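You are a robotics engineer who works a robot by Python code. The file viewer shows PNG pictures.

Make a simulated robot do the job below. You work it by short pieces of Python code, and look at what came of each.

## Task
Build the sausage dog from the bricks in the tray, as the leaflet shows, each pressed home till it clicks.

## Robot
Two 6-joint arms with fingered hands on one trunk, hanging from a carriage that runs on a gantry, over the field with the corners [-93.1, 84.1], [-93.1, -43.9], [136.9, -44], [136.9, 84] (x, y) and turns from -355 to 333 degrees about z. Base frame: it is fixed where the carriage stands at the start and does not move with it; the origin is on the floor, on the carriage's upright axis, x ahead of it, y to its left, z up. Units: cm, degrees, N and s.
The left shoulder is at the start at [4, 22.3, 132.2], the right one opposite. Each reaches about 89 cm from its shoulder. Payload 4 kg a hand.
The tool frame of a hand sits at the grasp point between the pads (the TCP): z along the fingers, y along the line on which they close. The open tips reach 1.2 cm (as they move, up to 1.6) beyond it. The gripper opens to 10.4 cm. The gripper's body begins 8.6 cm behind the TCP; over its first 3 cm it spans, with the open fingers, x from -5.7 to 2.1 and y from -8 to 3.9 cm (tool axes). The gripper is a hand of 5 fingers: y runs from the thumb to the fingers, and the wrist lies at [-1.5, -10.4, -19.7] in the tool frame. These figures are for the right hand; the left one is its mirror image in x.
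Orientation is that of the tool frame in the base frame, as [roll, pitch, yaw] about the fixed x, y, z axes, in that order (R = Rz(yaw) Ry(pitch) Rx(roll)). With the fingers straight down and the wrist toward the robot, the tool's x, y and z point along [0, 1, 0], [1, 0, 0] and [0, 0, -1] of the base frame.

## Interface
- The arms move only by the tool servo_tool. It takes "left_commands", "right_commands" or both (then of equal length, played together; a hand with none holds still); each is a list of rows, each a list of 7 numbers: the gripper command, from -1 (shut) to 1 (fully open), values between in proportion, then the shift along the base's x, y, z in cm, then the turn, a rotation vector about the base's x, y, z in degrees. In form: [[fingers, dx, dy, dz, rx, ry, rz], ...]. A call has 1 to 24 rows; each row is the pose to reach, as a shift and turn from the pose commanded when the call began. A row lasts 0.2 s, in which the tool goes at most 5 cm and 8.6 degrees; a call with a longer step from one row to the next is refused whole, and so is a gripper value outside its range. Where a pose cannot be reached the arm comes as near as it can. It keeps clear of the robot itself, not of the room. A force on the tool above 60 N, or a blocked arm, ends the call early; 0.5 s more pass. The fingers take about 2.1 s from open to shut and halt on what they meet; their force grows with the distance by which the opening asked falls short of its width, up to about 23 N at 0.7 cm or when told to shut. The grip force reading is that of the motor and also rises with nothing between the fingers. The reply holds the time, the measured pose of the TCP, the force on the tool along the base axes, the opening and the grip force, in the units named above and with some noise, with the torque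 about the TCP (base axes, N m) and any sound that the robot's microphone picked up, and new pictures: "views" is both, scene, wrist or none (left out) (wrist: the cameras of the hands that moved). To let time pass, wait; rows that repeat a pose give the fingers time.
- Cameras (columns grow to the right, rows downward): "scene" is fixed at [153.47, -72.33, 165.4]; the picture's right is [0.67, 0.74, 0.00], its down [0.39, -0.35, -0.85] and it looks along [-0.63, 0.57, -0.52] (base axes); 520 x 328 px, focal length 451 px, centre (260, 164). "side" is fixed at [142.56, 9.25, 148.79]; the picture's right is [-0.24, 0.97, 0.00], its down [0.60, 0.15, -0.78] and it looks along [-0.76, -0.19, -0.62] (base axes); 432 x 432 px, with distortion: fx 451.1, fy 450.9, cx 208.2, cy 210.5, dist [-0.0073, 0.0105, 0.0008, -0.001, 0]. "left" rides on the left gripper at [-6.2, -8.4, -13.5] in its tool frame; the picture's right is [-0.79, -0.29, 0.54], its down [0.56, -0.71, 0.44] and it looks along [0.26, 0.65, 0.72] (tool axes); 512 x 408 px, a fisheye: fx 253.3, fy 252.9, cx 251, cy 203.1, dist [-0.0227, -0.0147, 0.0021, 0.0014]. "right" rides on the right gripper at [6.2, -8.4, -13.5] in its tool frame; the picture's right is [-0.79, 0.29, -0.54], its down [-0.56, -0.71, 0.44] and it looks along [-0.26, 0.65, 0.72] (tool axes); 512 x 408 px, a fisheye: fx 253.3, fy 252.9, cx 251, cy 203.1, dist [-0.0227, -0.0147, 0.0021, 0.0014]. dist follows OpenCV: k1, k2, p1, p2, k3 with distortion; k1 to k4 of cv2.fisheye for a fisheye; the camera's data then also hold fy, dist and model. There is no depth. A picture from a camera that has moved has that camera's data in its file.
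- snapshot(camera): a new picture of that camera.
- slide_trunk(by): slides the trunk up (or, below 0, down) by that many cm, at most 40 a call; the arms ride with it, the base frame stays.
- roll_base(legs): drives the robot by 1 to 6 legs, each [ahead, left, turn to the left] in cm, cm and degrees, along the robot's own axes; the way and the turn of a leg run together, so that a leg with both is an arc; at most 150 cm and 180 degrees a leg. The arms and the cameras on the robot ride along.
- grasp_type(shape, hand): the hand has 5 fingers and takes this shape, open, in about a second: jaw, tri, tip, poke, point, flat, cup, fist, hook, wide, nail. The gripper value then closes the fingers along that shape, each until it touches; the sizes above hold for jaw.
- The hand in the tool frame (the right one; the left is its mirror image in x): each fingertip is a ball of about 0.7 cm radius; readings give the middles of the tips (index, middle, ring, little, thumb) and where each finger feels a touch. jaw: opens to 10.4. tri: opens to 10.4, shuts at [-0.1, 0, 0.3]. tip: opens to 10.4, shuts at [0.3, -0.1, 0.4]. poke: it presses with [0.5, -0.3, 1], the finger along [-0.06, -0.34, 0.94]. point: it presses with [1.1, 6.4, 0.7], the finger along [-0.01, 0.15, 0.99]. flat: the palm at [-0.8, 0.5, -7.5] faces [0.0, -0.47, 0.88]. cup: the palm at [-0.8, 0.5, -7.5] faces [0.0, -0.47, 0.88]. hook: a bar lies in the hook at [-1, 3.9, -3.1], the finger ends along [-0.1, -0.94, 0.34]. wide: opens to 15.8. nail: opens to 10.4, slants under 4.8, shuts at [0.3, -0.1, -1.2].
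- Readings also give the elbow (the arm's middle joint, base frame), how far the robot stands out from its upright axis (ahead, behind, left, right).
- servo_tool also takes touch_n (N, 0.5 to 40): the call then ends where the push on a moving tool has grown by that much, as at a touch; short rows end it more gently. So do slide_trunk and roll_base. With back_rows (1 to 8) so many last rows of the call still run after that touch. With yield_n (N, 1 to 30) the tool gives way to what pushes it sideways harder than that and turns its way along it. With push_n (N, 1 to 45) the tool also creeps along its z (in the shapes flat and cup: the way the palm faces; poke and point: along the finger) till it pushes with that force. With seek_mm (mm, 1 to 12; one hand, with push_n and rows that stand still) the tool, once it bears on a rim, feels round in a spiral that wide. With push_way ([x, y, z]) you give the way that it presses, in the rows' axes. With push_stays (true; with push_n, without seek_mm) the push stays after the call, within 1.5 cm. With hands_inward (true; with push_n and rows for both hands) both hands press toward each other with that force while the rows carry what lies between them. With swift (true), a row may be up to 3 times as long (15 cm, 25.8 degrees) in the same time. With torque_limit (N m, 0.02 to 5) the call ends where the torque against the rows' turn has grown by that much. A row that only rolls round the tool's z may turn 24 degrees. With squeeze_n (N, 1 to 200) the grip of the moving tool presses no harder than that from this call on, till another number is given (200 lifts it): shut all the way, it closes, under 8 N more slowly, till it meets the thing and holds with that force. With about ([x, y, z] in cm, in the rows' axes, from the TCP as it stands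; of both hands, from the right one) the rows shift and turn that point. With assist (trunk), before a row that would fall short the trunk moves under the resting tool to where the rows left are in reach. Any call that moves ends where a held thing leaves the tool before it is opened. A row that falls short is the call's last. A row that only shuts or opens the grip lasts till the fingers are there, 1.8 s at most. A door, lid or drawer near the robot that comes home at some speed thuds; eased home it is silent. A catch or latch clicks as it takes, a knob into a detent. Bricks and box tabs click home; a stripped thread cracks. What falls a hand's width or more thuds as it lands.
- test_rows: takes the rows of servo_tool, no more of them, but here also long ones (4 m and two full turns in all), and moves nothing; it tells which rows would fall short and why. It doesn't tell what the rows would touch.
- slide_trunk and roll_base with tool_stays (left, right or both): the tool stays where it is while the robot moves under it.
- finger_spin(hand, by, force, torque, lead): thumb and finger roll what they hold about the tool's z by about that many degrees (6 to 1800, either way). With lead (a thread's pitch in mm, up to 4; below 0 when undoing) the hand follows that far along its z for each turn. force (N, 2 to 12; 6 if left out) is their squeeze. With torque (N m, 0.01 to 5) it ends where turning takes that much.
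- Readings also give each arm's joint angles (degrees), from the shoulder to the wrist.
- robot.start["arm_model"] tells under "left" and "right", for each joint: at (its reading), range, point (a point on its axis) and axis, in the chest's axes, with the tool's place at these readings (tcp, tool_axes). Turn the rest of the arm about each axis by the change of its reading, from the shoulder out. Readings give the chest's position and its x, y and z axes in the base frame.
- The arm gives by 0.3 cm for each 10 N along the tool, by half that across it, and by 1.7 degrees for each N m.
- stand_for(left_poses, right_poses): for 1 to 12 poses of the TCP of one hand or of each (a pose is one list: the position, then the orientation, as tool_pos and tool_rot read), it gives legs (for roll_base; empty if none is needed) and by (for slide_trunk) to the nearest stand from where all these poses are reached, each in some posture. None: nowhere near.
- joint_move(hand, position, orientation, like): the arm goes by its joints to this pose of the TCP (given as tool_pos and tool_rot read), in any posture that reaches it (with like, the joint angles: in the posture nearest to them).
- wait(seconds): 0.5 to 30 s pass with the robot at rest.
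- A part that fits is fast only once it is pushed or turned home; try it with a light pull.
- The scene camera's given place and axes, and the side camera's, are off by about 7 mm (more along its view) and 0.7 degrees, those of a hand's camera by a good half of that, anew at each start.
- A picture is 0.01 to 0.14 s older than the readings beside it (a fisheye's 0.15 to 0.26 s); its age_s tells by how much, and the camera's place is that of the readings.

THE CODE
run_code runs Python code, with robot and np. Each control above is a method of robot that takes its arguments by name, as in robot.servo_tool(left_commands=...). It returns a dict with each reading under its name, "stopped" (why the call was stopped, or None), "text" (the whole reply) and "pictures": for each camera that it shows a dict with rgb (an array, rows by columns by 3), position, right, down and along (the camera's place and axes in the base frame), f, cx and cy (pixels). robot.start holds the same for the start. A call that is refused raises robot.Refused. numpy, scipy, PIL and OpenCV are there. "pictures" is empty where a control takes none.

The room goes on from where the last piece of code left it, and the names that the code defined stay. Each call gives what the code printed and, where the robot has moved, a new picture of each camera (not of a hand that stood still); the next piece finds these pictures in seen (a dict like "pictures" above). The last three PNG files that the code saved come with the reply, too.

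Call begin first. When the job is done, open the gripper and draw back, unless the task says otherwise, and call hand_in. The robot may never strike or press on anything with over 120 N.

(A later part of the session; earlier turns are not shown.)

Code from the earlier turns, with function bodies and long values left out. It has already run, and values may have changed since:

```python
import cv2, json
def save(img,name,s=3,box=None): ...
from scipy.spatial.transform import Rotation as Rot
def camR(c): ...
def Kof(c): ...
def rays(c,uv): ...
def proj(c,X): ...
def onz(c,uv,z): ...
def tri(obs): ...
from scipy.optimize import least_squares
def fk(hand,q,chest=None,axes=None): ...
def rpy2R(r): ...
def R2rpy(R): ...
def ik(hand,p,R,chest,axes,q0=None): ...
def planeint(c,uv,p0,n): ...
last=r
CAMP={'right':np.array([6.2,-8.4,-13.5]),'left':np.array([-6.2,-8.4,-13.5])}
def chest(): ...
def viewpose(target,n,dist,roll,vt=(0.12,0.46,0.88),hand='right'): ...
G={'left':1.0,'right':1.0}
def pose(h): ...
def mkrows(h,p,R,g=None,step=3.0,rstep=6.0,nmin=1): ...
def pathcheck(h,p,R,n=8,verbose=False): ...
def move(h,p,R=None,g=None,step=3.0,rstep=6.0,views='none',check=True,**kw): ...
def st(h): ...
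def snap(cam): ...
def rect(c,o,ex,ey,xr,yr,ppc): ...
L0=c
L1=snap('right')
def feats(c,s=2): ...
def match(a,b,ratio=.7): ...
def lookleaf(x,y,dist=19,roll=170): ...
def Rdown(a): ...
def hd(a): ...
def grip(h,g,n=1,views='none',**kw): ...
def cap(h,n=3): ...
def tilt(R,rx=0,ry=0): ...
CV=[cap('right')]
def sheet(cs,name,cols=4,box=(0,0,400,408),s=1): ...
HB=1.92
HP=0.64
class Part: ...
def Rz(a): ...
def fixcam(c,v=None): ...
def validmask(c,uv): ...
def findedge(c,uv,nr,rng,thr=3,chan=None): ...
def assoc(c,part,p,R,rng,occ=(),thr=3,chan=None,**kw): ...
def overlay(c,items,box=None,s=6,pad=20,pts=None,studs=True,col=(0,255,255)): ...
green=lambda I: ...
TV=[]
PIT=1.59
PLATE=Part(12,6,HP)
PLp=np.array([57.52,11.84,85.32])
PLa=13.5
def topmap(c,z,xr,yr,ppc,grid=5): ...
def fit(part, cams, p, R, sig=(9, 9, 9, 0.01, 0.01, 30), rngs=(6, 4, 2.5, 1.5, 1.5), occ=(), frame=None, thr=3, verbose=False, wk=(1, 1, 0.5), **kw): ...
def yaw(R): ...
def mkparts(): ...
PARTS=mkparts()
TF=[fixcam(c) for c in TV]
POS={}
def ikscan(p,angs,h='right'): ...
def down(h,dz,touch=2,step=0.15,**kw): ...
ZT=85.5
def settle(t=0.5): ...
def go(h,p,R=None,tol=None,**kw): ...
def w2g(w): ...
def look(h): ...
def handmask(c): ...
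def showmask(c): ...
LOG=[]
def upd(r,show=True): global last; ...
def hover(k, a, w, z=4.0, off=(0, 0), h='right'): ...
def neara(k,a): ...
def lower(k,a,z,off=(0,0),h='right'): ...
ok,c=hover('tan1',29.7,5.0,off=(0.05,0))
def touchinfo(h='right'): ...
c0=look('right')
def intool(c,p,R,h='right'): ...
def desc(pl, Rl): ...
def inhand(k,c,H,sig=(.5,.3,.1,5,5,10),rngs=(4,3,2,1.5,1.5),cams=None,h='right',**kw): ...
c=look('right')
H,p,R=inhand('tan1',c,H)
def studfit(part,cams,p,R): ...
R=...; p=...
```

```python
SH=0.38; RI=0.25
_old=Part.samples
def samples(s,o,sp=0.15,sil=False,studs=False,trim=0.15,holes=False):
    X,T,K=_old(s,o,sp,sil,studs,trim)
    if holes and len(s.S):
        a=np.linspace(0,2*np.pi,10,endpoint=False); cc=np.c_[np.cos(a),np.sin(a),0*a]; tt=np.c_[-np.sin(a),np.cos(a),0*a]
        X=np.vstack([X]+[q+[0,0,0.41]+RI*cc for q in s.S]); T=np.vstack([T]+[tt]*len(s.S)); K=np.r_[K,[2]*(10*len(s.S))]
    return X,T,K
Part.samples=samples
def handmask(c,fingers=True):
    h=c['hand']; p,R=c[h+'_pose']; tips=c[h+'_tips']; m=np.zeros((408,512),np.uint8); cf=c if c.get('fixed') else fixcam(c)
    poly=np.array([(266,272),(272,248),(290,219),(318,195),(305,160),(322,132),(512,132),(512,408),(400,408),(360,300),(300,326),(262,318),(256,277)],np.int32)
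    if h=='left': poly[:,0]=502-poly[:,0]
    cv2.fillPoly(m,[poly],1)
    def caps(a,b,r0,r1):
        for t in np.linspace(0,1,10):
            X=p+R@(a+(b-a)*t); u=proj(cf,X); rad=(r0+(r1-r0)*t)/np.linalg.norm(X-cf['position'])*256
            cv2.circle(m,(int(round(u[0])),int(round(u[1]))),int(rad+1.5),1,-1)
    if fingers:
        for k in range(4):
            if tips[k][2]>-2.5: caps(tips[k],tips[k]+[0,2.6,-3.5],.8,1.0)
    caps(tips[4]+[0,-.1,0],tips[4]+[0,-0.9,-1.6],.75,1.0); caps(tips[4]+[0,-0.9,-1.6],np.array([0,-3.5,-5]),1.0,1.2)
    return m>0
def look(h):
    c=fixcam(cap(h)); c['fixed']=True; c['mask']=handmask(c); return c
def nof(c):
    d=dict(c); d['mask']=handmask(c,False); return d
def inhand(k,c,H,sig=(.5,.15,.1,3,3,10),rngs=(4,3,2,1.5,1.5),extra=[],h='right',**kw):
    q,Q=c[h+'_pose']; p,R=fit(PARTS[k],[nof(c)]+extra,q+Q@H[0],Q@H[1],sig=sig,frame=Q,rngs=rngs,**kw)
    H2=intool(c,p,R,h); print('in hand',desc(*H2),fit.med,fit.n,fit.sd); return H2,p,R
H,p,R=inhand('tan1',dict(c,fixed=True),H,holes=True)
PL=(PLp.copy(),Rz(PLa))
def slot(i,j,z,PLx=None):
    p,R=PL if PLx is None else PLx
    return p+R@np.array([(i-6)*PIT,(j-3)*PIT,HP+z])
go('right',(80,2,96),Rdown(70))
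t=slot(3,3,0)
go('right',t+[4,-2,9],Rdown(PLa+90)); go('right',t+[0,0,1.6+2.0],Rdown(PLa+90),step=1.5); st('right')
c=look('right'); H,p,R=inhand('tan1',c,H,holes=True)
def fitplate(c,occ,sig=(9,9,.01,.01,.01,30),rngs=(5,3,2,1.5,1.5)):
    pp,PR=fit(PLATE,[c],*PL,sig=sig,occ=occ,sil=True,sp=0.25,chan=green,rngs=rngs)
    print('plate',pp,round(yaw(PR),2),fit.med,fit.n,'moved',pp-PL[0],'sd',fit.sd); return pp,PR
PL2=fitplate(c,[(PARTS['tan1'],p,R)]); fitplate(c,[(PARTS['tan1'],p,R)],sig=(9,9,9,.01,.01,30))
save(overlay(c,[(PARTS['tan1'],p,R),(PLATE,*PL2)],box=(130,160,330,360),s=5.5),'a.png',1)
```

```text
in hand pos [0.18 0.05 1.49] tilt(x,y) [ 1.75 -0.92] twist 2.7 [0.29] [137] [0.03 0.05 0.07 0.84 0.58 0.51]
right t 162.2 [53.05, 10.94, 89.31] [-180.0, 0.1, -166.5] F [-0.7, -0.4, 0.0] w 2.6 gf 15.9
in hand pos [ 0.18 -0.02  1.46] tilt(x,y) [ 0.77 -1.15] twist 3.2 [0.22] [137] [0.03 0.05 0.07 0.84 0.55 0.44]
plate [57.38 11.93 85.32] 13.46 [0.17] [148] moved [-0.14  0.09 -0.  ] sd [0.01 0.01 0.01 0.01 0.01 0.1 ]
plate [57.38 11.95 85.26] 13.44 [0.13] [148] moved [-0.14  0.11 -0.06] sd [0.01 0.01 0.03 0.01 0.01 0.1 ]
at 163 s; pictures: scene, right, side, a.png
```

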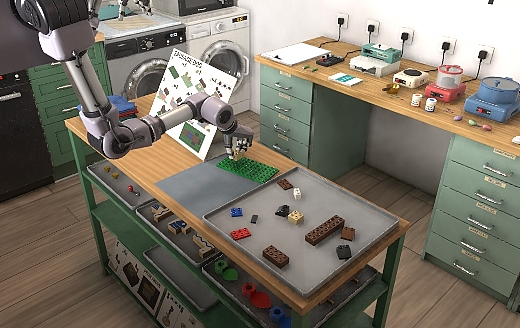

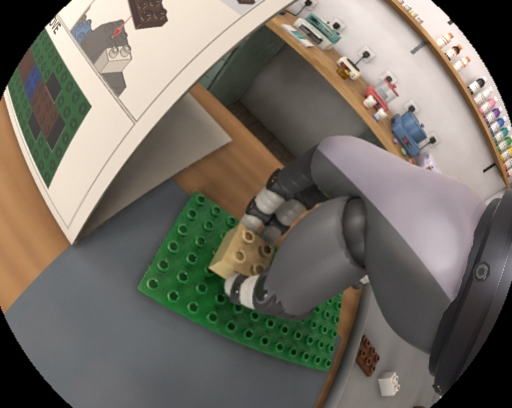

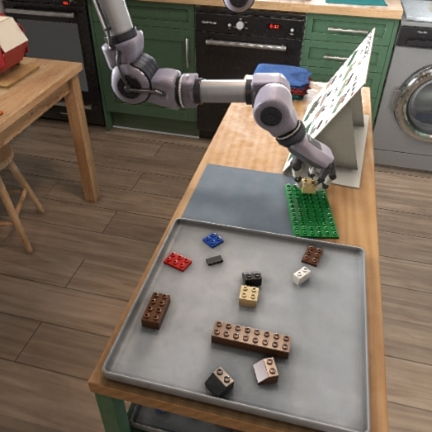

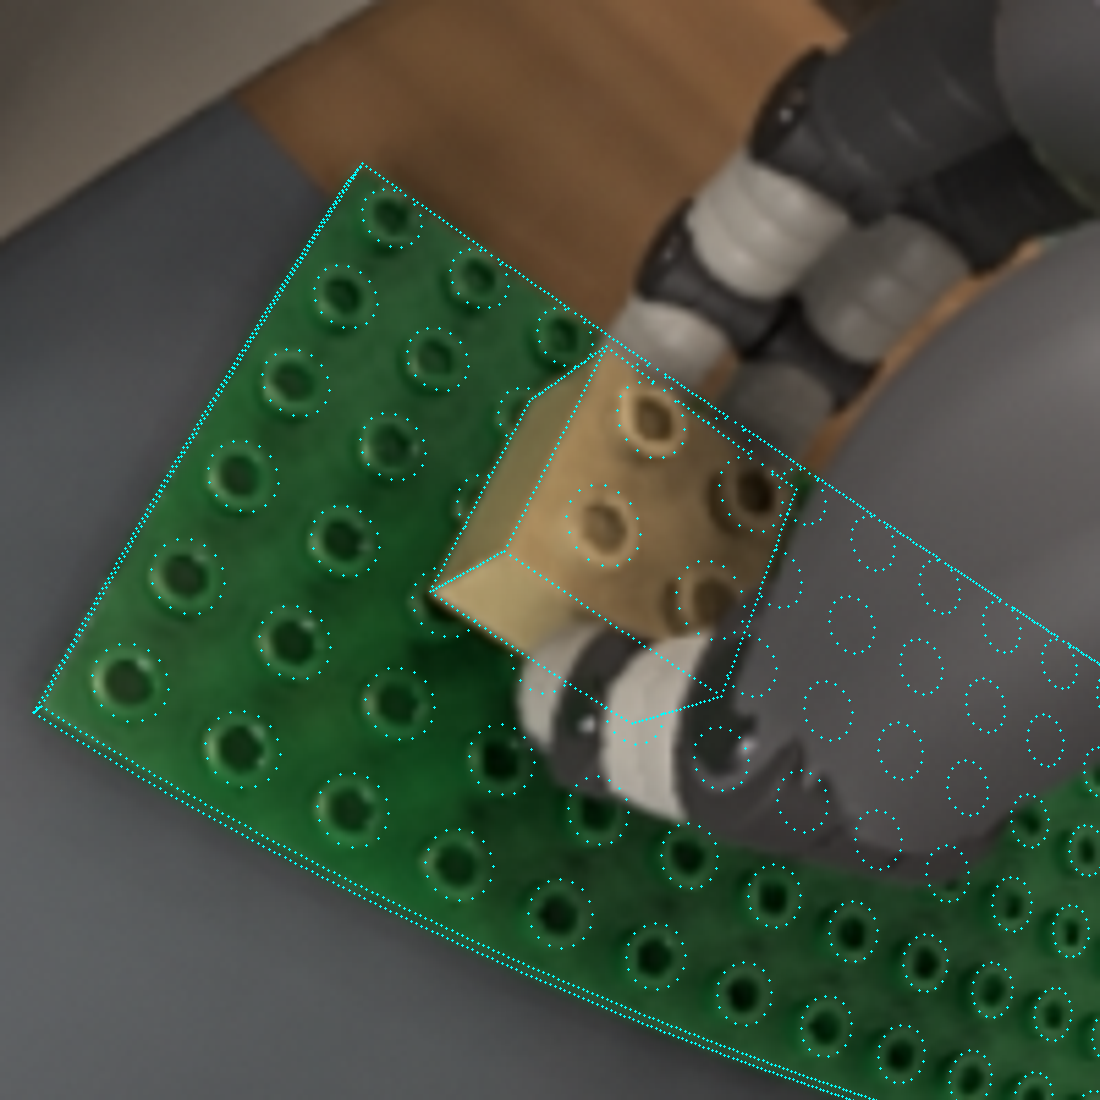

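```python
cams=[c0,TF[0],TF[1],TF[2]]
for k,(nx,ny) in {'tan2':(2,2),'body':(8,2),'white':(1,2)}.items():
  s=''
  for hb in [1.8,1.9,2.0,2.1]:
    pt=Part(nx,ny,hb); tot=[]
    for cc_ in cams:
        p,R=fit(pt,[cc_],(*POS[k][0][:2],ZT),POS[k][1],sig=(9,9,.05,.01,.01,30),rngs=(3,1.5,1.5)); tot.append(fit.med[0])
    s+=' %.1f:%s'%(hb,tot)
  print(k,s)
for d in [(0.1,0,0),(0.1,0,0),(-0.1,0,0),(-0.1,0,0),(0,0.1,0),(0,-0.1,0),(0,0,0.1),(0,0,-0.1),(0,0,0)]:
    p0,R0=pose('right')
    upd(robot.servo_tool(right_commands=[[-1,*d,0,0,0]],views='none')); p1=pose('right')[0]; settle(); p2=pose('right')[0]; settle(1); p3=pose('right')[0]
    print(d,p1-p0,p2-p0,p3-p0,last['right_tool_rot'])
```

```text
tan2  1.8:[0.75, 0.28, 0.21, 0.16] 1.9:[0.3, 0.21, 0.16, 0.18] 2.0:[0.24, 0.23, 0.15, 0.15] 2.1:[0.17, 0.33, 0.14, 0.13]
body  1.8:[0.38, 0.47, 0.21, 0.28] 1.9:[0.35, 0.35, 0.25, 0.21] 2.0:[0.34, 0.27, 0.24, 0.2] 2.1:[0.57, 0.28, 0.22, 0.24]
white  1.8:[0.2, 0.24, 0.19, 0.16] 1.9:[0.22, 0.21, 0.17, 0.13] 2.0:[0.18, 0.23, 0.16, 0.2] 2.1:[0.29, 0.27, 0.13, 0.31]
(0.1, 0, 0) [ 0.09 -0.08 -0.04] [ 0.08 -0.09 -0.05] [ 0.08 -0.09 -0.05] [-180.0, 0.1, -166.5]
(0.1, 0, 0) [0.07 0.02 0.15] [0.05 0.02 0.14] [0.04 0.02 0.14] [-180.0, 0.1, -166.5]
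(-0.1, 0, 0) [ 0.05  0.04 -0.02] [ 0.05  0.04 -0.01] [ 0.05  0.04 -0.01] [-180.0, 0.1, -166.5]
(-0.1, 0, 0) [-0.18 -0.12 -0.01] [-0.19 -0.14 -0.02] [-0.18 -0.14 -0.02] [-180.0, 0.1, -166.5]
(0, 0.1, 0) [-0.02  0.15  0.07] [-0.02  0.14  0.08] [-0.02  0.14  0.08] [-180.0, 0.1, -166.5]
(0, -0.1, 0) [ 0.02 -0.25  0.17] [ 0.   -0.24  0.16] [ 0.01 -0.24  0.16] [-180.0, 0.1, -166.5]
(0, 0, 0.1) [0. 0. 0.] [0. 0. 0.] [0. 0. 0.] [-180.0, 0.1, -166.5]
(0, 0, -0.1) [ 0.03  0.2  -0.19] [ 0.04  0.21 -0.18] [ 0.04  0.21 -0.18] [-180.0, 0.1, -166.5]
(0, 0, 0) [0. 0. 0.] [0. 0. 0.] [0. 0. 0.] [-180.0, 0.1, -166.5]
at 181 s; pictures: scene, side
```

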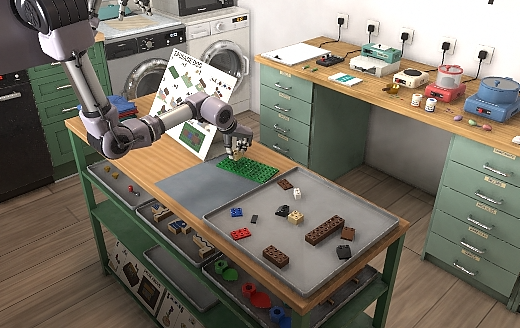

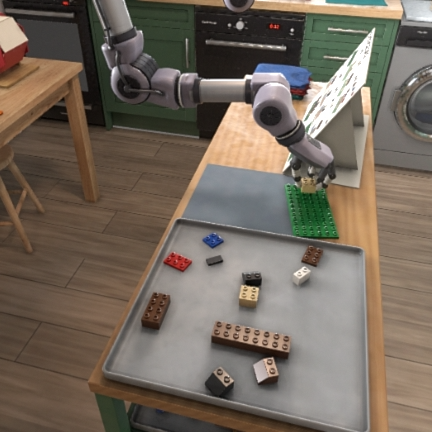

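```python
for t_ in LOG[-27::3]:
    print([l.split(': ')[1] for l in t_.split('\n') if l.startswith(('right_tool_pos','right_joint','chest pos','right_elbow'))])
occ=None
for d in [(0.2,0,0),(-0.2,0,0),(0,0.2,0),(0,-0.2,0),(0,0,0.2),(0,0,-0.2),(0,0,-0.2)]:
    p0,R0=pose('right')
    upd(robot.servo_tool(right_commands=[[-1,*d,0,0,0]],views='none')); c=look('right'); q,Q=pose('right')
    print(d,q-p0,last['right_tool_rot'],end=' '); fitplate(c,[(PARTS['tan1'],q+Q@H[0],Q@H[1])],sig=(9,9,9,.01,.01,30))
```

```text
['[53.15, 10.86, 89.27]', '[6.5, -2.5, 0.0, 88.8, 5.1, -59.0, -12.7]', '[52.65, -30.33, 110.1]', '[31.97, -42.03, 143.93]']
['[53.21, 10.87, 89.41]', '[6.5, -2.3, 0.0, 88.8, 5.3, -59.0, -12.7]', '[52.5, -30.24, 110.31]', '[31.97, -42.03, 143.93]']
['[53.23, 10.91, 89.38]', '[6.5, -2.4, 0.0, 88.8, 5.2, -59.0, -12.7]', '[52.5, -30.24, 110.31]', '[31.97, -42.03, 143.93]']
['[53.05, 10.79, 89.38]', '[6.3, -2.6, 0.0, 89.0, 5.0, -59.0, -12.7]', '[52.38, -30.28, 110.1]', '[31.97, -42.03, 143.93]']
['[53.03, 10.92, 89.44]', '[6.5, -2.6, 0.0, 88.9, 5.0, -59.1, -12.7]', '[52.47, -30.22, 109.93]', '[31.97, -42.03, 143.93]']
['[53.05, 10.66, 89.62]', '[6.3, -2.6, 0.0, 89.2, 5.0, -59.2, -12.7]', '[52.38, -30.22, 110.06]', '[31.97, -42.04, 143.93]']
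['[53.04, 10.67, 89.61]', '[6.3, -2.6, 0.0, 89.2, 5.0, -59.2, -12.7]', '[52.38, -30.22, 110.06]', '[31.97, -42.03, 143.93]']
['[53.07, 10.87, 89.42]', '[6.3, -2.6, 0.0, 88.9, 5.0, -59.0, -12.7]', '[52.38, -30.22, 110.06]', '[31.96, -42.03, 143.93]']
['[53.08, 10.88, 89.43]', '[6.3, -2.6, 0.0, 89.0, 5.0, -59.0, -12.7]', '[52.38, -30.22, 110.06]', '[31.97, -42.03, 143.93]']
(0.2, 0, 0) [ 0.15 -0.1   0.08] [-180.0, 0.1, -166.5] plate [57.26 12.03 85.15] 13.37 [0.12] [149] moved [-0.26  0.19 -0.17] sd [0.01 0.01 0.03 0.01 0.01 0.1 ]
(-0.2, 0, 0) [-0.18  0.03 -0.18] [-180.0, 0.1, -166.6] plate [57.44 11.94 85.27] 13.45 [0.11] [148] moved [-0.08  0.1  -0.05] sd [0.01 0.01 0.03 0.01 0.01 0.1 ]
(0, 0.2, 0) [0.   0.2  0.06] [-180.0, 0.1, -166.6] plate [57.43 11.87 85.22] 13.37 [0.11] [151] moved [-0.09  0.03 -0.1 ] sd [0.01 0.01 0.03 0.01 0.01 0.1 ]
(0, -0.2, 0) [ 0.02 -0.33  0.04] [-180.0, 0.1, -166.6] plate [57.44 11.97 85.39] 13.38 [0.12] [148] moved [-0.08  0.13  0.07] sd [0.01 0.01 0.03 0.01 0.01 0.1 ]
(0, 0, 0.2) [0.08 0.12 0.25] [-180.0, 0.1, -166.6] plate [57.3  11.96 85.14] 13.4 [0.13] [149] moved [-0.22  0.12 -0.18] sd [0.01 0.01 0.03 0.01 0.01 0.1 ]
(0, 0, -0.2) [-0.01 -0.05 -0.22] [-180.0, 0.1, -166.6] plate [57.44 11.97 85.36] 13.33 [0.13] [149] moved [-0.08  0.13  0.04] sd [0.01 0.01 0.03 0.01 0.01 0.1 ]
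(0, 0, -0.2) [ 0.    0.02 -0.26] [-180.0, 0.1, -166.6] plate [57.55 11.97 85.26] 13.52 [0.11] [148] moved [ 0.03  0.13 -0.06] sd [0.01 0.01 0.03 0.01 0.01 0.1 ]
at 189 s; pictures: scene, side
```

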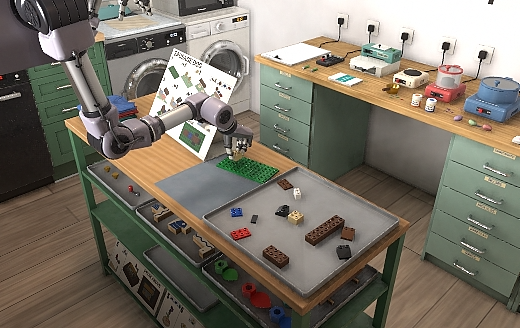

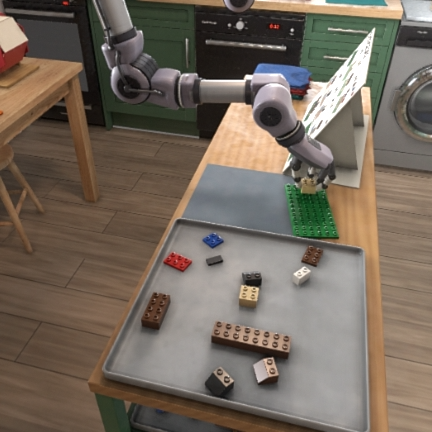

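```python
allv=CV+TV+[L0,L1][:0]
Ms=[camR(v)@v['right_pose'][1] for v in allv]; ps_=np.array([v['right_pose'][1].T@(v['position']-v['right_pose'][0]) for v in allv])
Mm=Rot.from_matrix(Ms).mean(); print(np.round(Mm.as_matrix(),4), np.degrees((Rot.from_matrix(Ms)*Mm.inv()).as_rotvec()).std(0), ps_.mean(0), ps_.std(0))
CAMM={'right':Mm.as_matrix()}; CAMM['left']=np.diag([-1,1,1])@CAMM['right']@np.diag([-1,1,1])
_cap=cap
def cap(h,n=3):
    c=_cap(h,n); U,_,Vt=np.linalg.svd(camR(c)); R=(U@Vt).T@CAMM[h]
    c[h+'_read']=c[h+'_pose']; c[h+'_pose']=(c['position']-R@CAMP[h],R); return c
prev=None
for d in [(0,0,0),(0.2,0,0),(-0.2,0,0),(0,0.2,0),(0,-0.2,0),(0,0,0.2),(0,0,-0.2),(0.1,0,0),(-0.1,0,0)]:
    upd(robot.servo_tool(right_commands=[[-1,*d,0,0,0]],views='none')); c=look('right'); q,Q=c['right_pose']
    pp,PR=fit(PLATE,[c],*PL,sig=(9,9,9,.01,.01,30),occ=[(PARTS['tan1'],q+Q@H[0],Q@H[1])],sil=True,sp=0.25,chan=green)
    rel=q-pp+PL[0]; print(d,'true',rel,None if prev is None else rel-prev,'read-true',c['right_read'][0]-rel,'cam-true',q-rel); prev=rel
```

```text
[[-0.79  0.29 -0.54]
 [-0.56 -0.71  0.44]
 [-0.26  0.65  0.72]] [0.07 0.08 0.08] [  6.21  -8.39 -13.6 ] [0.08 0.07 0.06]
(0, 0, 0) true [53.14 10.67 89.42] None read-true [-0.01  0.1  -0.22] cam-true [ 0.04  0.14 -0.06]
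(0.2, 0, 0) true [53.34 10.65 89.43] [ 0.2  -0.02  0.02] read-true [-0.04  0.15 -0.19] cam-true [-0.22  0.19 -0.09]
(-0.2, 0, 0) true [53.17 10.64 89.43] [-0.17 -0.01 -0.01] read-true [-0.15  0.15 -0.25] cam-true [-0.06  0.1  -0.07]
(0, 0.2, 0) true [53.18 10.92 89.43] [0.   0.28 0.  ] read-true [-0.01  0.17 -0.2 ] cam-true [-0.11  0.2  -0.15]
(0, -0.2, 0) true [53.11 10.69 89.52] [-0.06 -0.23  0.09] read-true [ 0.07  0.14 -0.17] cam-true [-0.16 -0.01 -0.07]
(0, 0, 0.2) true [53.12 10.7  89.68] [0.   0.01 0.17] read-true [-0.06  0.11 -0.23] cam-true [ 0.01  0.07 -0.02]
(0, 0, -0.2) true [53.11 10.71 89.47] [-0.    0.01 -0.21] read-true [-0.    0.17 -0.18] cam-true [-0.03  0.16 -0.12]
(0.1, 0, 0) true [53.2  10.7  89.47] [ 0.08 -0.01  0.  ] read-true [-0.06  0.21 -0.2 ] cam-true [-0.07  0.14 -0.11]
(-0.1, 0, 0) true [53.11 10.62 89.45] [-0.09 -0.08 -0.02] read-true [-0.02  0.03 -0.19] cam-true [-0.16  0.06 -0.15]
at 199 s; pictures: scene, side
```

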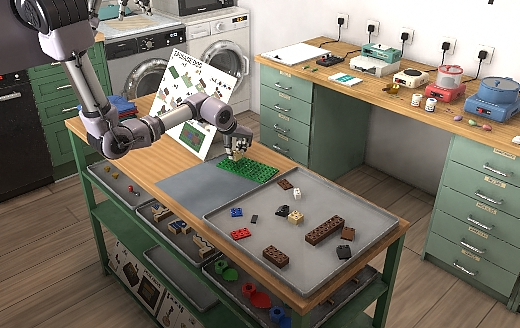

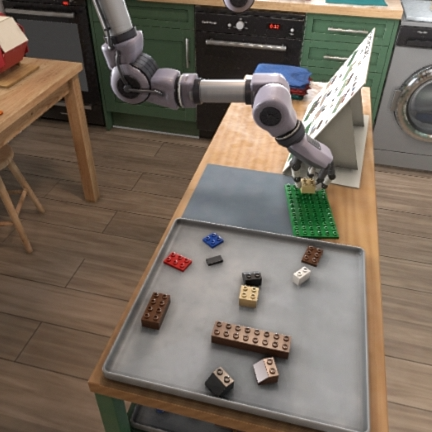

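```python
CAMP={'right':np.array([6.2,-8.4,-13.55]),'left':np.array([-6.2,-8.4,-13.55])}
BUILT={}   # name -> (i,j,z,yaw) in the plate frame
TARGET=dict(tan1=(3,3,0,0),tan2=(8,3,0,0),body=(5,3,HB,0),tail=(2,3,2*HB,0),blue=(5,3,2*HB,0),red=(8.5,3,2*HB,0),head=(9,3,2*HB+HP,0),
  ear1=(8,2,3*HB+HP,-90),ear2=(8,4,3*HB+HP,90),white=(9.5,3,3*HB+HP,0),nose=(10.5,3,3*HB+HP,0),cap=(8.5,3,4*HB+HP,0))
def tpose(k,PLx=None):
    i,j,z,a=TARGET[k]; return slot(i,j,z,PLx),(PL if PLx is None else PLx)[1]@Rz(a)
def builtocc(PLx=None): return [(PARTS[k],*tpose(k,PLx)) for k in BUILT]
def rel(h,d=(0,0,0),rv=(0,0,0),n=None,g=None,hold=0,**kw):
    d=np.array(d,float); rv=np.array(rv,float); g=G[h] if g is None else g; G[h]=g
    if n is None: n=int(max(1,np.ceil(np.linalg.norm(d)/1.0),np.ceil(np.linalg.norm(rv)/4)))
    rows=[[float(x) for x in(g,*(d*min(i,n)/n),*(rv*min(i,n)/n))] for i in range(1,n+1+hold)]
    return upd(robot.servo_tool(**{h+'_commands':rows},views='none',**kw))
def symm(k,R,Rt):
    pt=PARTS[k]; st_=360 if pt.kind=='slope' else (90 if pt.nx==pt.ny else 180)
    n=round(((yaw(Rt)-yaw(R)+180)%360-180)/st_); return R@Rz(n*st_)
def measure(k,sig=(.4,.15,.06,2,2,10),holes=False,img='a.png',h='right',psig=(9,9,.3,.01,.01,30),**kw):
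    global H,PL,cM
    c=look(h); cM=c; H,p,R=inhand(k,c,H,sig=sig,holes=holes,h=h,**kw)
    PLc=fitplate(c,[(PARTS[k],p,R)]+builtocc(),sig=psig)
    tp,tR=tpose(k,PLc); R=symm(k,R,tR)
    d=tp-p; rv=np.degrees(Rot.from_matrix(tR@R.T).as_rotvec())
    print('to go (plate axes)',d@PLc[1],'turn',rv@PLc[1])
    if img: save(overlay(c,[(PARTS[k],p,R),(PLATE,*PLc)]+builtocc(PLc),box=(165,175,315,325),s=6,studs=False),img,1)
    measure.PL=PLc
    return d,rv,p-c[h+'_pose'][0]
def align(k,gap,tiltw=0.5,h='right',**kw):
    d,rv,ab=measure(k,h=h,**kw); rv=rv*[tiltw,tiltw,1]
    rel(h,d+[0,0,gap],rv,about=[float(x) for x in ab]); return d
H=(np.array([.18,0,1.55]),H[1])
align('tan1',0.9,holes=True); align('tan1',0.7,holes=True,tiltw=0); d,rv,ab=measure('tan1',holes=True); st('right')
```

```text
in hand pos [ 0.11 -0.02  1.54] tilt(x,y) [-0.95  0.02] twist 2.7 [0.16] [142] [0.02 0.04 0.05 0.78 0.54 0.43]
plate [57.35 11.89 85.17] 13.49 [0.12] [147] moved [-0.17  0.05 -0.15] sd [0.01 0.01 0.03 0.01 0.01 0.1 ]
to go (plate axes) [-0.1   0.18 -1.9 ] turn [-0.06  1.05  2.73]
in hand pos [0.16 0.02 1.52] tilt(x,y) [ 0.31 -0.07] twist 3.6 [0.11] [140] [0.02 0.04 0.05 0.77 0.54 0.43]
plate [57.44 12.02 85.33] 13.52 [0.12] [148] moved [-0.08  0.18  0.01] sd [0.01 0.01 0.03 0.01 0.01 0.09]
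to go (plate axes) [ 0.08 -0.08 -1.01] turn [ 0.03 -0.91  1.18]
in hand pos [ 0.13 -0.01  1.5 ] tilt(x,y) [0.57 0.06] twist 2.4 [0.15] [141] [0.02 0.04 0.05 0.78 0.53 0.44]
plate [57.46 11.92 85.29] 13.5 [0.13] [145] moved [-0.06  0.08 -0.03] sd [0.01 0.01 0.03 0.01 0.01 0.09]
to go (plate axes) [-0.06  0.17 -0.65] turn [-0.07 -1.08 -1.5 ]
right t 202.6 [53.08, 10.72, 88.04] [179.9, -0.6, -162.7] F [1.0, 0.3, -0.7] w 2.58 gf 16.3
at 203 s; pictures: scene, right, side, a.png
```

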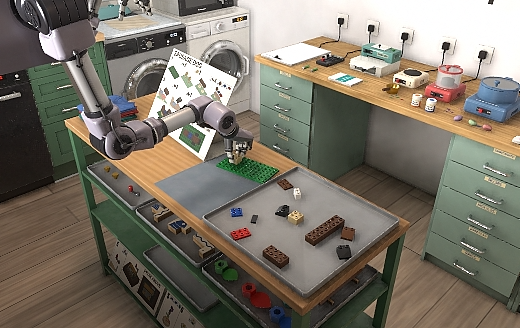

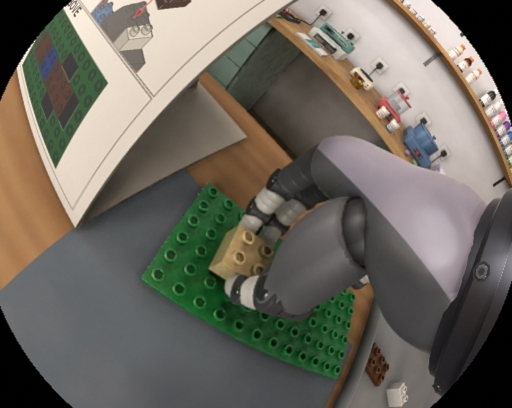

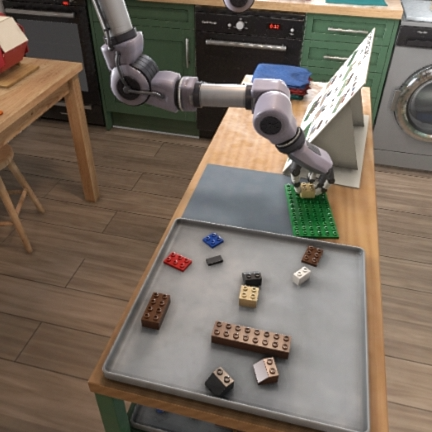

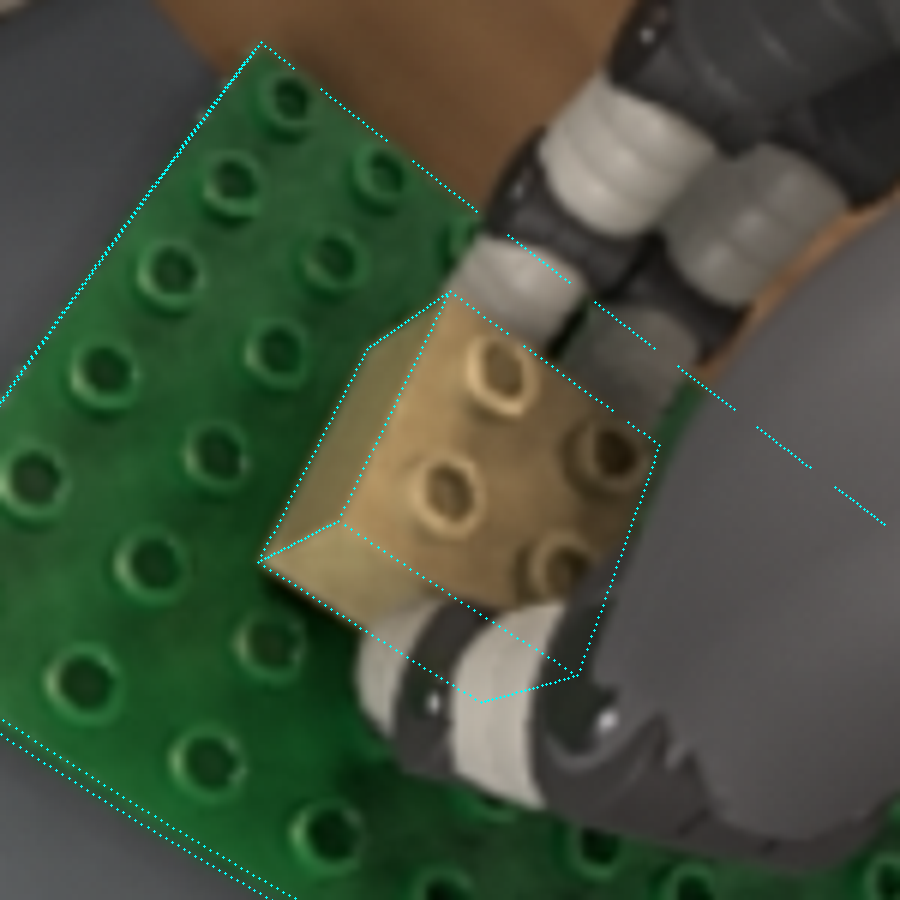

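```python
rel('right',PL[1]@[-0.05,0.15,0],(0,0,0))
d,rv,ab=measure('tan1',holes=True,img=None)
F=lambda h='right': print('   t',last['t'],'pos',last[h+'_tool_pos'],'rot',last[h+'_tool_rot'],'F',last[h+'_ft_force'],'T',last[h+'_ft_torque'],'w',last[h+'_gripper_width'],'gf',last[h+'_grip_force'])
F()
rel('right',[d[0]*.7,d[1]*.7,-0.9],n=12,touch_n=3); F(); settle(); F()
d,rv,ab=measure('tan1',holes=True)
```

```text
in hand pos [ 0.14 -0.02  1.49] tilt(x,y) [0.38 0.18] twist 2.6 [0.14] [137] [0.02 0.04 0.05 0.8  0.54 0.45]
plate [57.42 11.92 85.26] 13.36 [0.12] [147] moved [-0.1   0.08 -0.06] sd [0.01 0.01 0.03 0.01 0.01 0.09]
to go (plate axes) [-0.09  0.03 -0.7 ] turn [-0.24 -1.08 -1.3 ]
   t 203.7 pos [52.97, 10.81, 87.99] rot [179.9, -0.6, -162.7] F [1.6, -0.5, 0.5] T [0.03, 0.02, -0.03] w 2.5 gf 16.0
  >> 206.1 stopped in row 10 (right hand): the force on the tool changed by as much as was asked; the commanded pose now lies on the row's line, as far along as the tool got
   t 206.1 pos [52.87, 10.9, 87.6] rot [179.9, -0.6, -162.7] F [0.0, -0.8, 0.8] T [-0.01, -0.01, -0.03] w 2.49 gf 15.8
   t 206.6 pos [52.87, 10.9, 87.6] rot [179.9, -0.6, -162.7] F [-0.8, 0.2, 0.9] T [0.0, 0.01, -0.02] w 2.49 gf 16.0
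in hand pos [ 0.17 -0.01  1.49] tilt(x,y) [0.13 0.17] twist 3.5 [0.15] [140] [0.02 0.04 0.05 0.78 0.54 0.45]
plate [57.49 11.92 85.29] 13.62 [0.12] [146] moved [-0.03  0.08 -0.03] sd [0.01 0.01 0.03 0.01 0.01 0.09]
to go (plate axes) [-0.03 -0.06 -0.2 ] turn [-0.21 -0.73 -0.14]
at 207 s; pictures: scene, right, side, a.png
```

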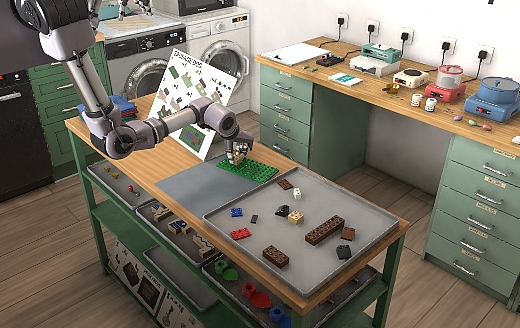

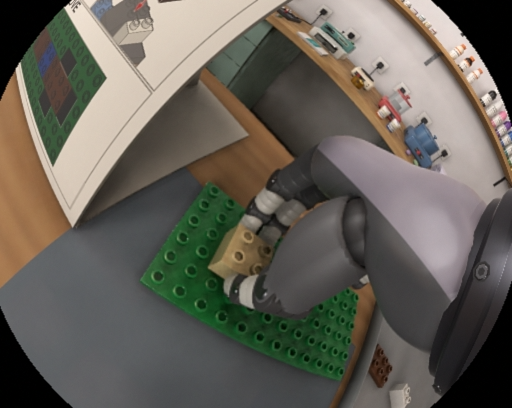

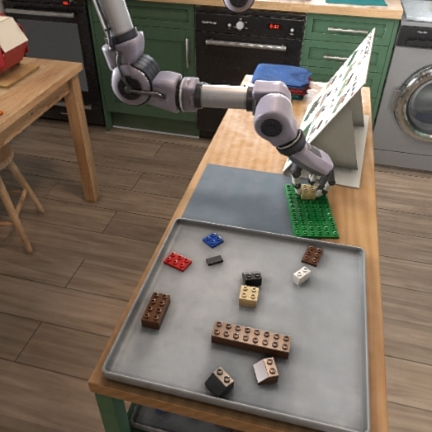

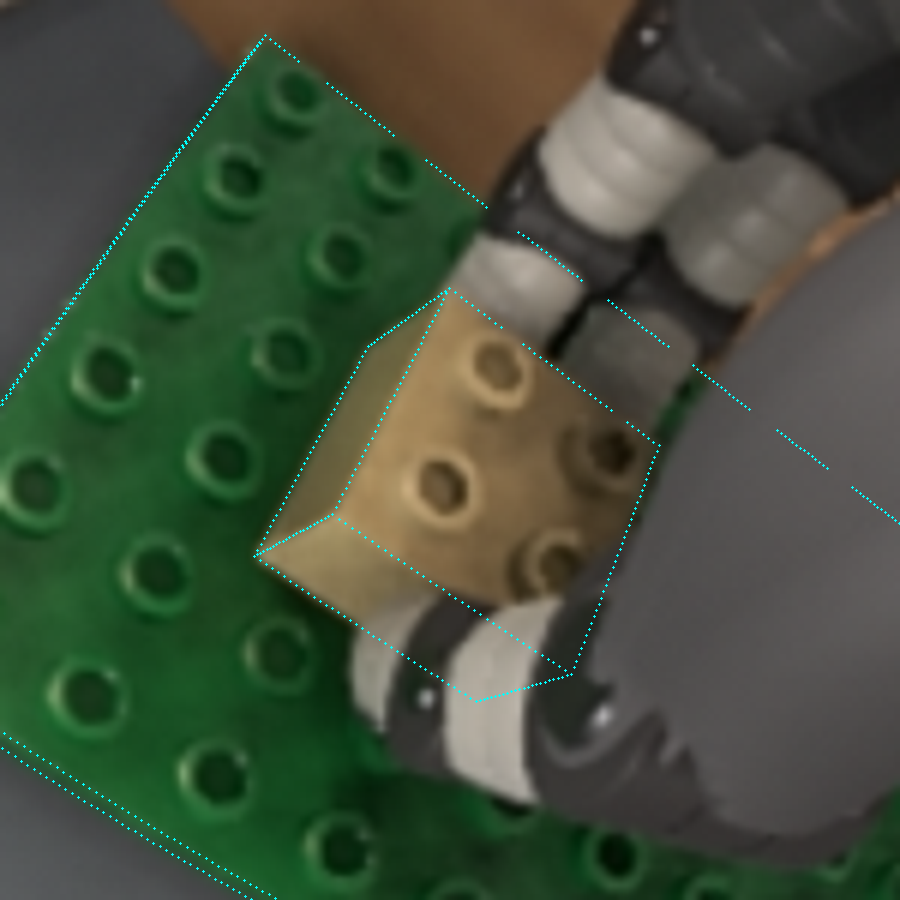

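```python
def heard(): return 'click' in LOG[-1].lower()
def press(h='right',fmax=24,step=0.15,nmax=10,way=(0,0,-1)):
    for i in range(nmax):
        rel(h,np.array(way)*step,n=2,hold=2); F(h); ck=heard()
        if ck or last.get('stopped') or np.linalg.norm(last[h+'_ft_force'])>fmax: return ck
    return False
print(press(fmax=20)); touchinfo()
d,rv,ab=measure('tan1',holes=True,sig=(.4,.15,.3,3,3,10))
```

```text
t 208.0 pos [53.07, 10.95, 87.49] rot [179.9, -0.6, -162.8] F [-0.5, -1.1, 3.3] T [0.0, -0.02, -0.04] w 2.63 gf 15.7
   t 208.9 pos [53.04, 11.1, 87.47] rot [179.9, -0.6, -162.8] F [-0.6, -2.7, 7.2] T [-0.04, -0.01, -0.06] w 2.64 gf 16.3
   t 209.8 pos [53.04, 11.1, 87.47] rot [179.9, -0.6, -162.8] F [-0.2, -3.4, 7.8] T [-0.09, 0.0, -0.04] w 2.65 gf 16.2
   t 210.7 pos [53.04, 11.1, 87.24] rot [179.9, -0.6, -162.8] F [0.3, -3.6, 8.8] T [-0.06, 0.02, -0.07] w 2.65 gf 16.2
   t 211.6 pos [53.03, 10.92, 87.17] rot [179.8, -0.7, -162.8] F [-1.4, -3.1, 8.9] T [-0.07, 0.04, -0.03] w 2.66 gf 16.2
   t 212.5 pos [53.02, 10.94, 87.14] rot [179.9, -0.6, -162.8] F [-0.5, -4.7, 14.0] T [-0.13, 0.01, -0.09] w 2.68 gf 16.2
   t 213.4 pos [53.04, 11.13, 87.03] rot [-180.0, -0.6, -162.8] F [-0.9, -5.9, 16.8] T [-0.27, -0.05, -0.05] w 2.71 gf 15.9
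   t 214.3 pos [53.04, 11.17, 87.02] rot [-180.0, -0.6, -162.8] F [-0.7, -5.8, 20.0] T [-0.31, -0.03, -0.05] w 2.72 gf 15.9
False
  tips [[0.67, 1.87, 0.35], [-1.03, 1.84, 0.34], [-2.71, -0.49, -6.52], [-4.29, -0.68, -6.98], [-0.02, -2.31, 0.29]] touch [[0.8, 1.52, 0.51], [-0.94, 1.3, 0.3], None, None, [-0.07, -2.08, 0.56]]
in hand pos [ 0.26 -0.12  1.3 ] tilt(x,y) [4.44 0.56] twist 3.3 [0.13] [137] [0.03 0.06 0.08 0.72 0.55 0.47]
plate [57.41 12.08 85.26] 13.7 [0.11] [146] moved [-0.11  0.24 -0.06] sd [0.01 0.01 0.03 0.01 0.01 0.09]
to go (plate axes) [-0.03 -0.08 -0.05] turn [-0.25 -5.06 -0.2 ]
at 215 s; pictures: scene, right, side, a.png
```

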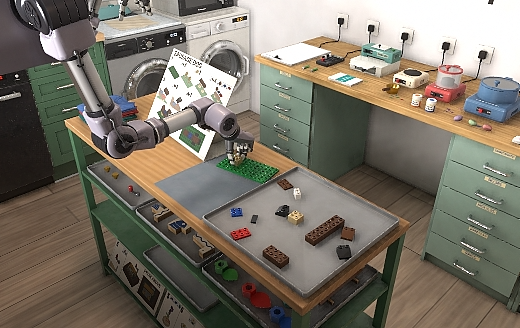

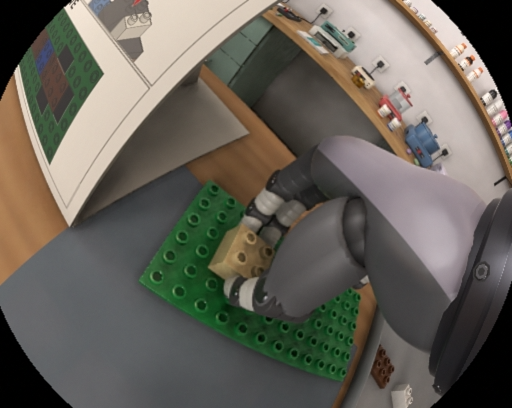

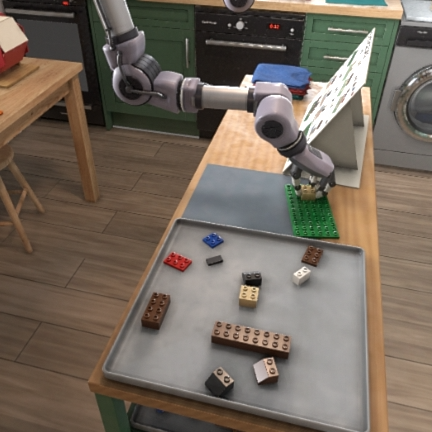

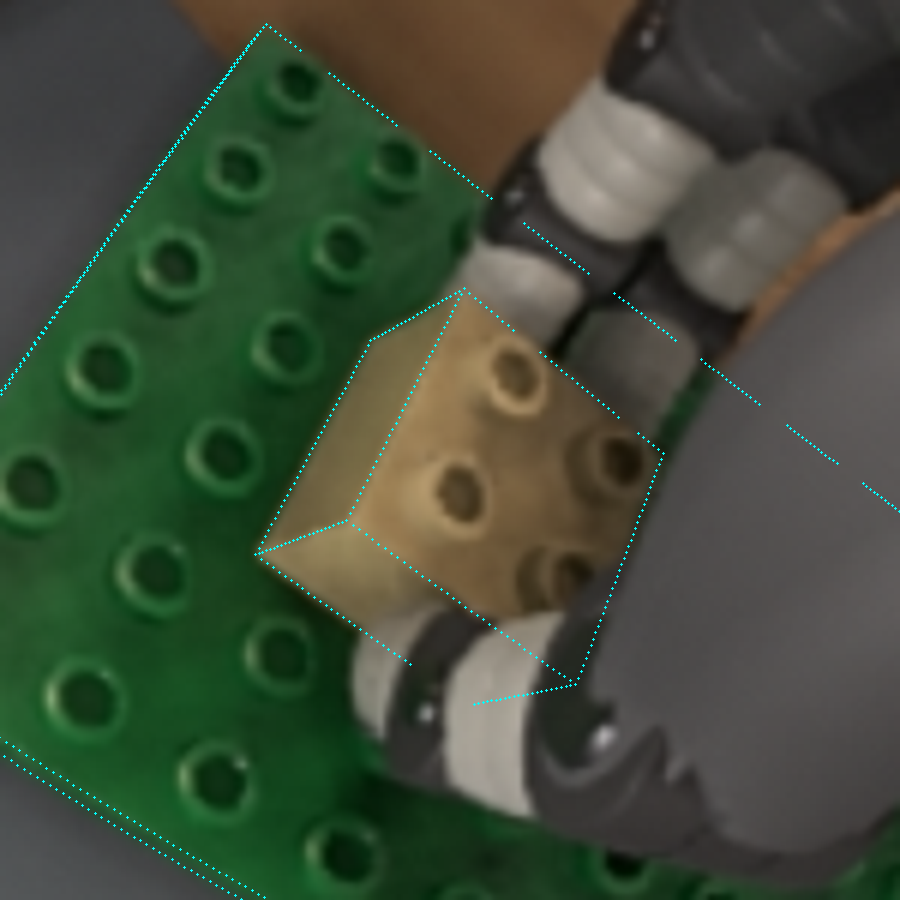

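```python
rel('right',(0,0,0.5),n=3,hold=2); F(); touchinfo()
d,rv,ab=measure('tan1',holes=True,sig=(.4,.15,.3,3,3,10),img=None)
grip('right',w2g(4.4),2); F()
rel('right',(0,0,2.5),n=5); F()
def inspect(k,cams,sig=(.5,.5,.2,4,4,10),img='a.png',holes=False):
    # plate is fitted per picture; the piece is then fitted in the plate's frame
    cs=[]
    for c in cams:
        occ=[(PARTS[k],*tpose(k))]+[o for n,o in zip(BUILT,builtocc()) if n!=k]
        pp,PR=fitplate(c,occ,sig=(9,9,.3,.01,.01,30))
        d=dict(c); Q=PL[1]@PR.T; d['position']=PL[0]+Q@(c['position']-pp)
        for a in('right','down','along'): d[a]=Q@c[a]
        cs.append(d)
    tp,tR=tpose(k); occ=[(PARTS[n],*tpose(n)) for n in BUILT if n!=k]
    p,R=fit(PARTS[k],cs,tp,tR,sig=sig,occ=occ,frame=PL[1],rngs=(4,3,2,1.5,1.5),holes=holes)
    print(k,'off seat',(p-tp)@PL[1],'turn',np.degrees(Rot.from_matrix(R@tR.T).as_rotvec())@PL[1],fit.med,fit.n,fit.sd)
    if img: sheet([overlay(d,[(PARTS[k],p,R)]+occ,s=700,pad=22,studs=False) for d in cs],img,min(len(cs),2),(0,0,700,700))
    return cs,p,R
ca=look('right')
go('right',pose('right')[0]+PL[1]@[5,2,1.5],Rdown(PLa+100)); cb=look('right')
_=inspect('tan1',[ca,cb],holes=True)
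```

```text
t 216.0 pos [53.03, 11.13, 87.04] rot [179.8, -0.6, -162.8] F [0.1, -1.1, 8.1] T [-0.08, 0.02, -0.01] w 2.77 gf 15.7
  tips [[0.67, 1.87, 0.35], [-1.03, 1.84, 0.34], [-2.71, -0.49, -6.52], [-4.29, -0.68, -6.98], [0.04, -2.08, 0.17]] touch [[0.84, 1.45, 0.32], [-0.97, 1.34, 0.29], None, None, [-0.09, -1.81, 0.31]]
in hand pos [ 0.27 -0.12  1.26] tilt(x,y) [4.66 0.29] twist 3.5 [0.17] [129] [0.03 0.06 0.09 0.82 0.57 0.47]
plate [57.31 11.99 85.22] 13.74 [0.12] [146] moved [-0.21  0.15 -0.1 ] sd [0.01 0.01 0.03 0.01 0.01 0.09]
to go (plate axes) [-0.01 -0.04 -0.11] turn [-0.12 -5.25 -0.04]
   t 218.6 pos [53.03, 11.11, 87.04] rot [179.9, -0.6, -162.7] F [-0.3, -0.5, -0.3] T [-0.02, 0.0, 0.0] w 4.52 gf 0.0
   t 220.1 pos [52.96, 11.08, 89.22] rot [179.9, -0.6, -162.7] F [-0.5, 0.6, 0.0] T [0.02, 0.06, -0.04] w 4.51 gf 0.0
plate [57.43 12.09 85.29] 14.2 [0.1] [151] moved [-0.09  0.25 -0.03] sd [0.01 0.01 0.03 0.01 0.01 0.1 ]
plate [57.42 12.02 85.21] 14.19 [0.1] [195] moved [-0.1   0.18 -0.11] sd [0.01 0.01 0.02 0.01 0.01 0.1 ]
tan1 off seat [-0.01  0.01  0.16] turn [-0.09  5.32 -0.11] [0.13, 0.16] [176, 169] [0.02 0.02 0.03 0.56 0.49 0.31]
at 223 s; pictures: scene, right, side, a.png
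```

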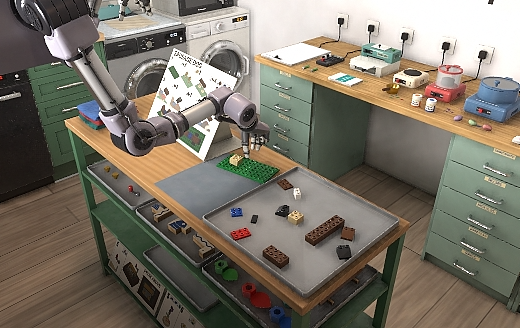

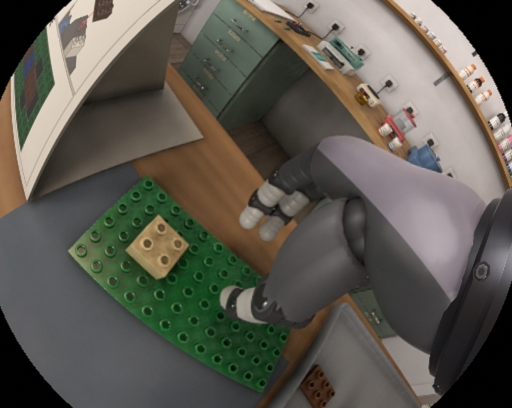

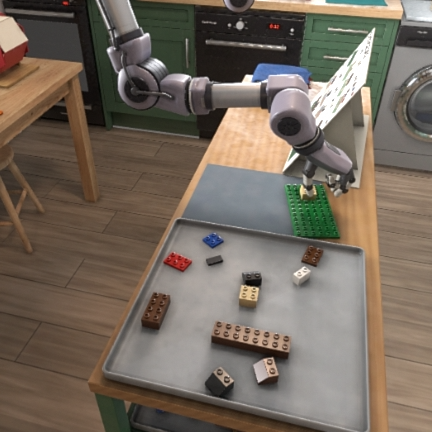

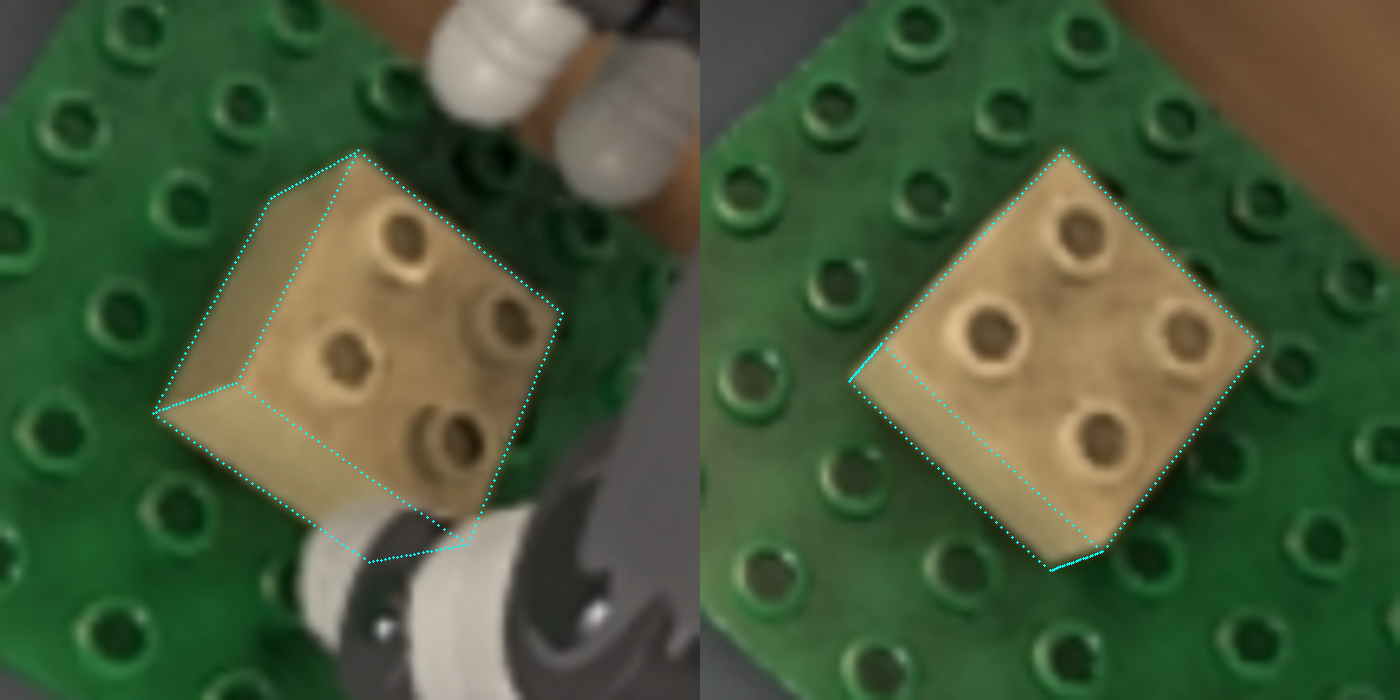

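```python
PL=(np.array([57.42,12.05,85.28]),Rz(14.2))
upd(robot.grasp_type(shape='poke',hand='right')); settle(1); G['right']=1; touchinfo()
print(last['text'][-900:])
c=look('right'); save(c['rgb'],'a.png',4,(160,150,340,330))
```

```text
tips [[0.45, -0.03, 0.34], [-1.04, -0.46, -4.69], [-2.69, -0.68, -5.51], [-4.17, -0.84, -6.09], [0.58, -0.34, -4.07]] touch None
.29], [1.0, 5.91, 0.41], [3.15, 5.91, 0.02], [5.53, 5.49, -1.8], [0.0, -5.82, 0.19]]
left_joint angles: [35.1, 12.0, 0.0, 117.9, 13.4, -115.3, 6.3]
left_elbow: [1.16, -17.56, 118.21]
right_tool_pos: [57.31, 14.09, 90.74]
right_tool_rot: [-179.9, 0.1, -156.8]
right_ft_force: [0.5, 0.0, -0.5]
right_mean force: [0.08, 0.07, 0.15]
right_ft_torque: [0.0, 0.0, -0.01]
right_gripper_width: 0.03
right_grip_force: 0.1
right_shape: poke
right_fingertips: [[0.45, -0.03, 0.34], [-1.04, -0.46, -4.69], [-2.69, -0.68, -5.51], [-4.17, -0.84, -6.09], [0.58, -0.34, -4.07]]
right_joint angles: [12.9, 6.2, 0.0, 84.1, 20.2, -62.8, -24.1]
right_elbow: [57.37, -26.28, 111.06]
trunk travel left (down, up): [-69.3, 10.7]
robot x, y, heading: [31.91, -42.26, 92.7]
stands out: [61.3, 9.4, 38.0, 37.2]
chest position: [31.97, -42.03, 143.93]
chest axes: [[-0.0436, 0.999, 0.0], [-0.999, -0.0436, 0.0], [0.0, 0.0, 1.0]]
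at 226 s; pictures: scene, right, side, a.png
```

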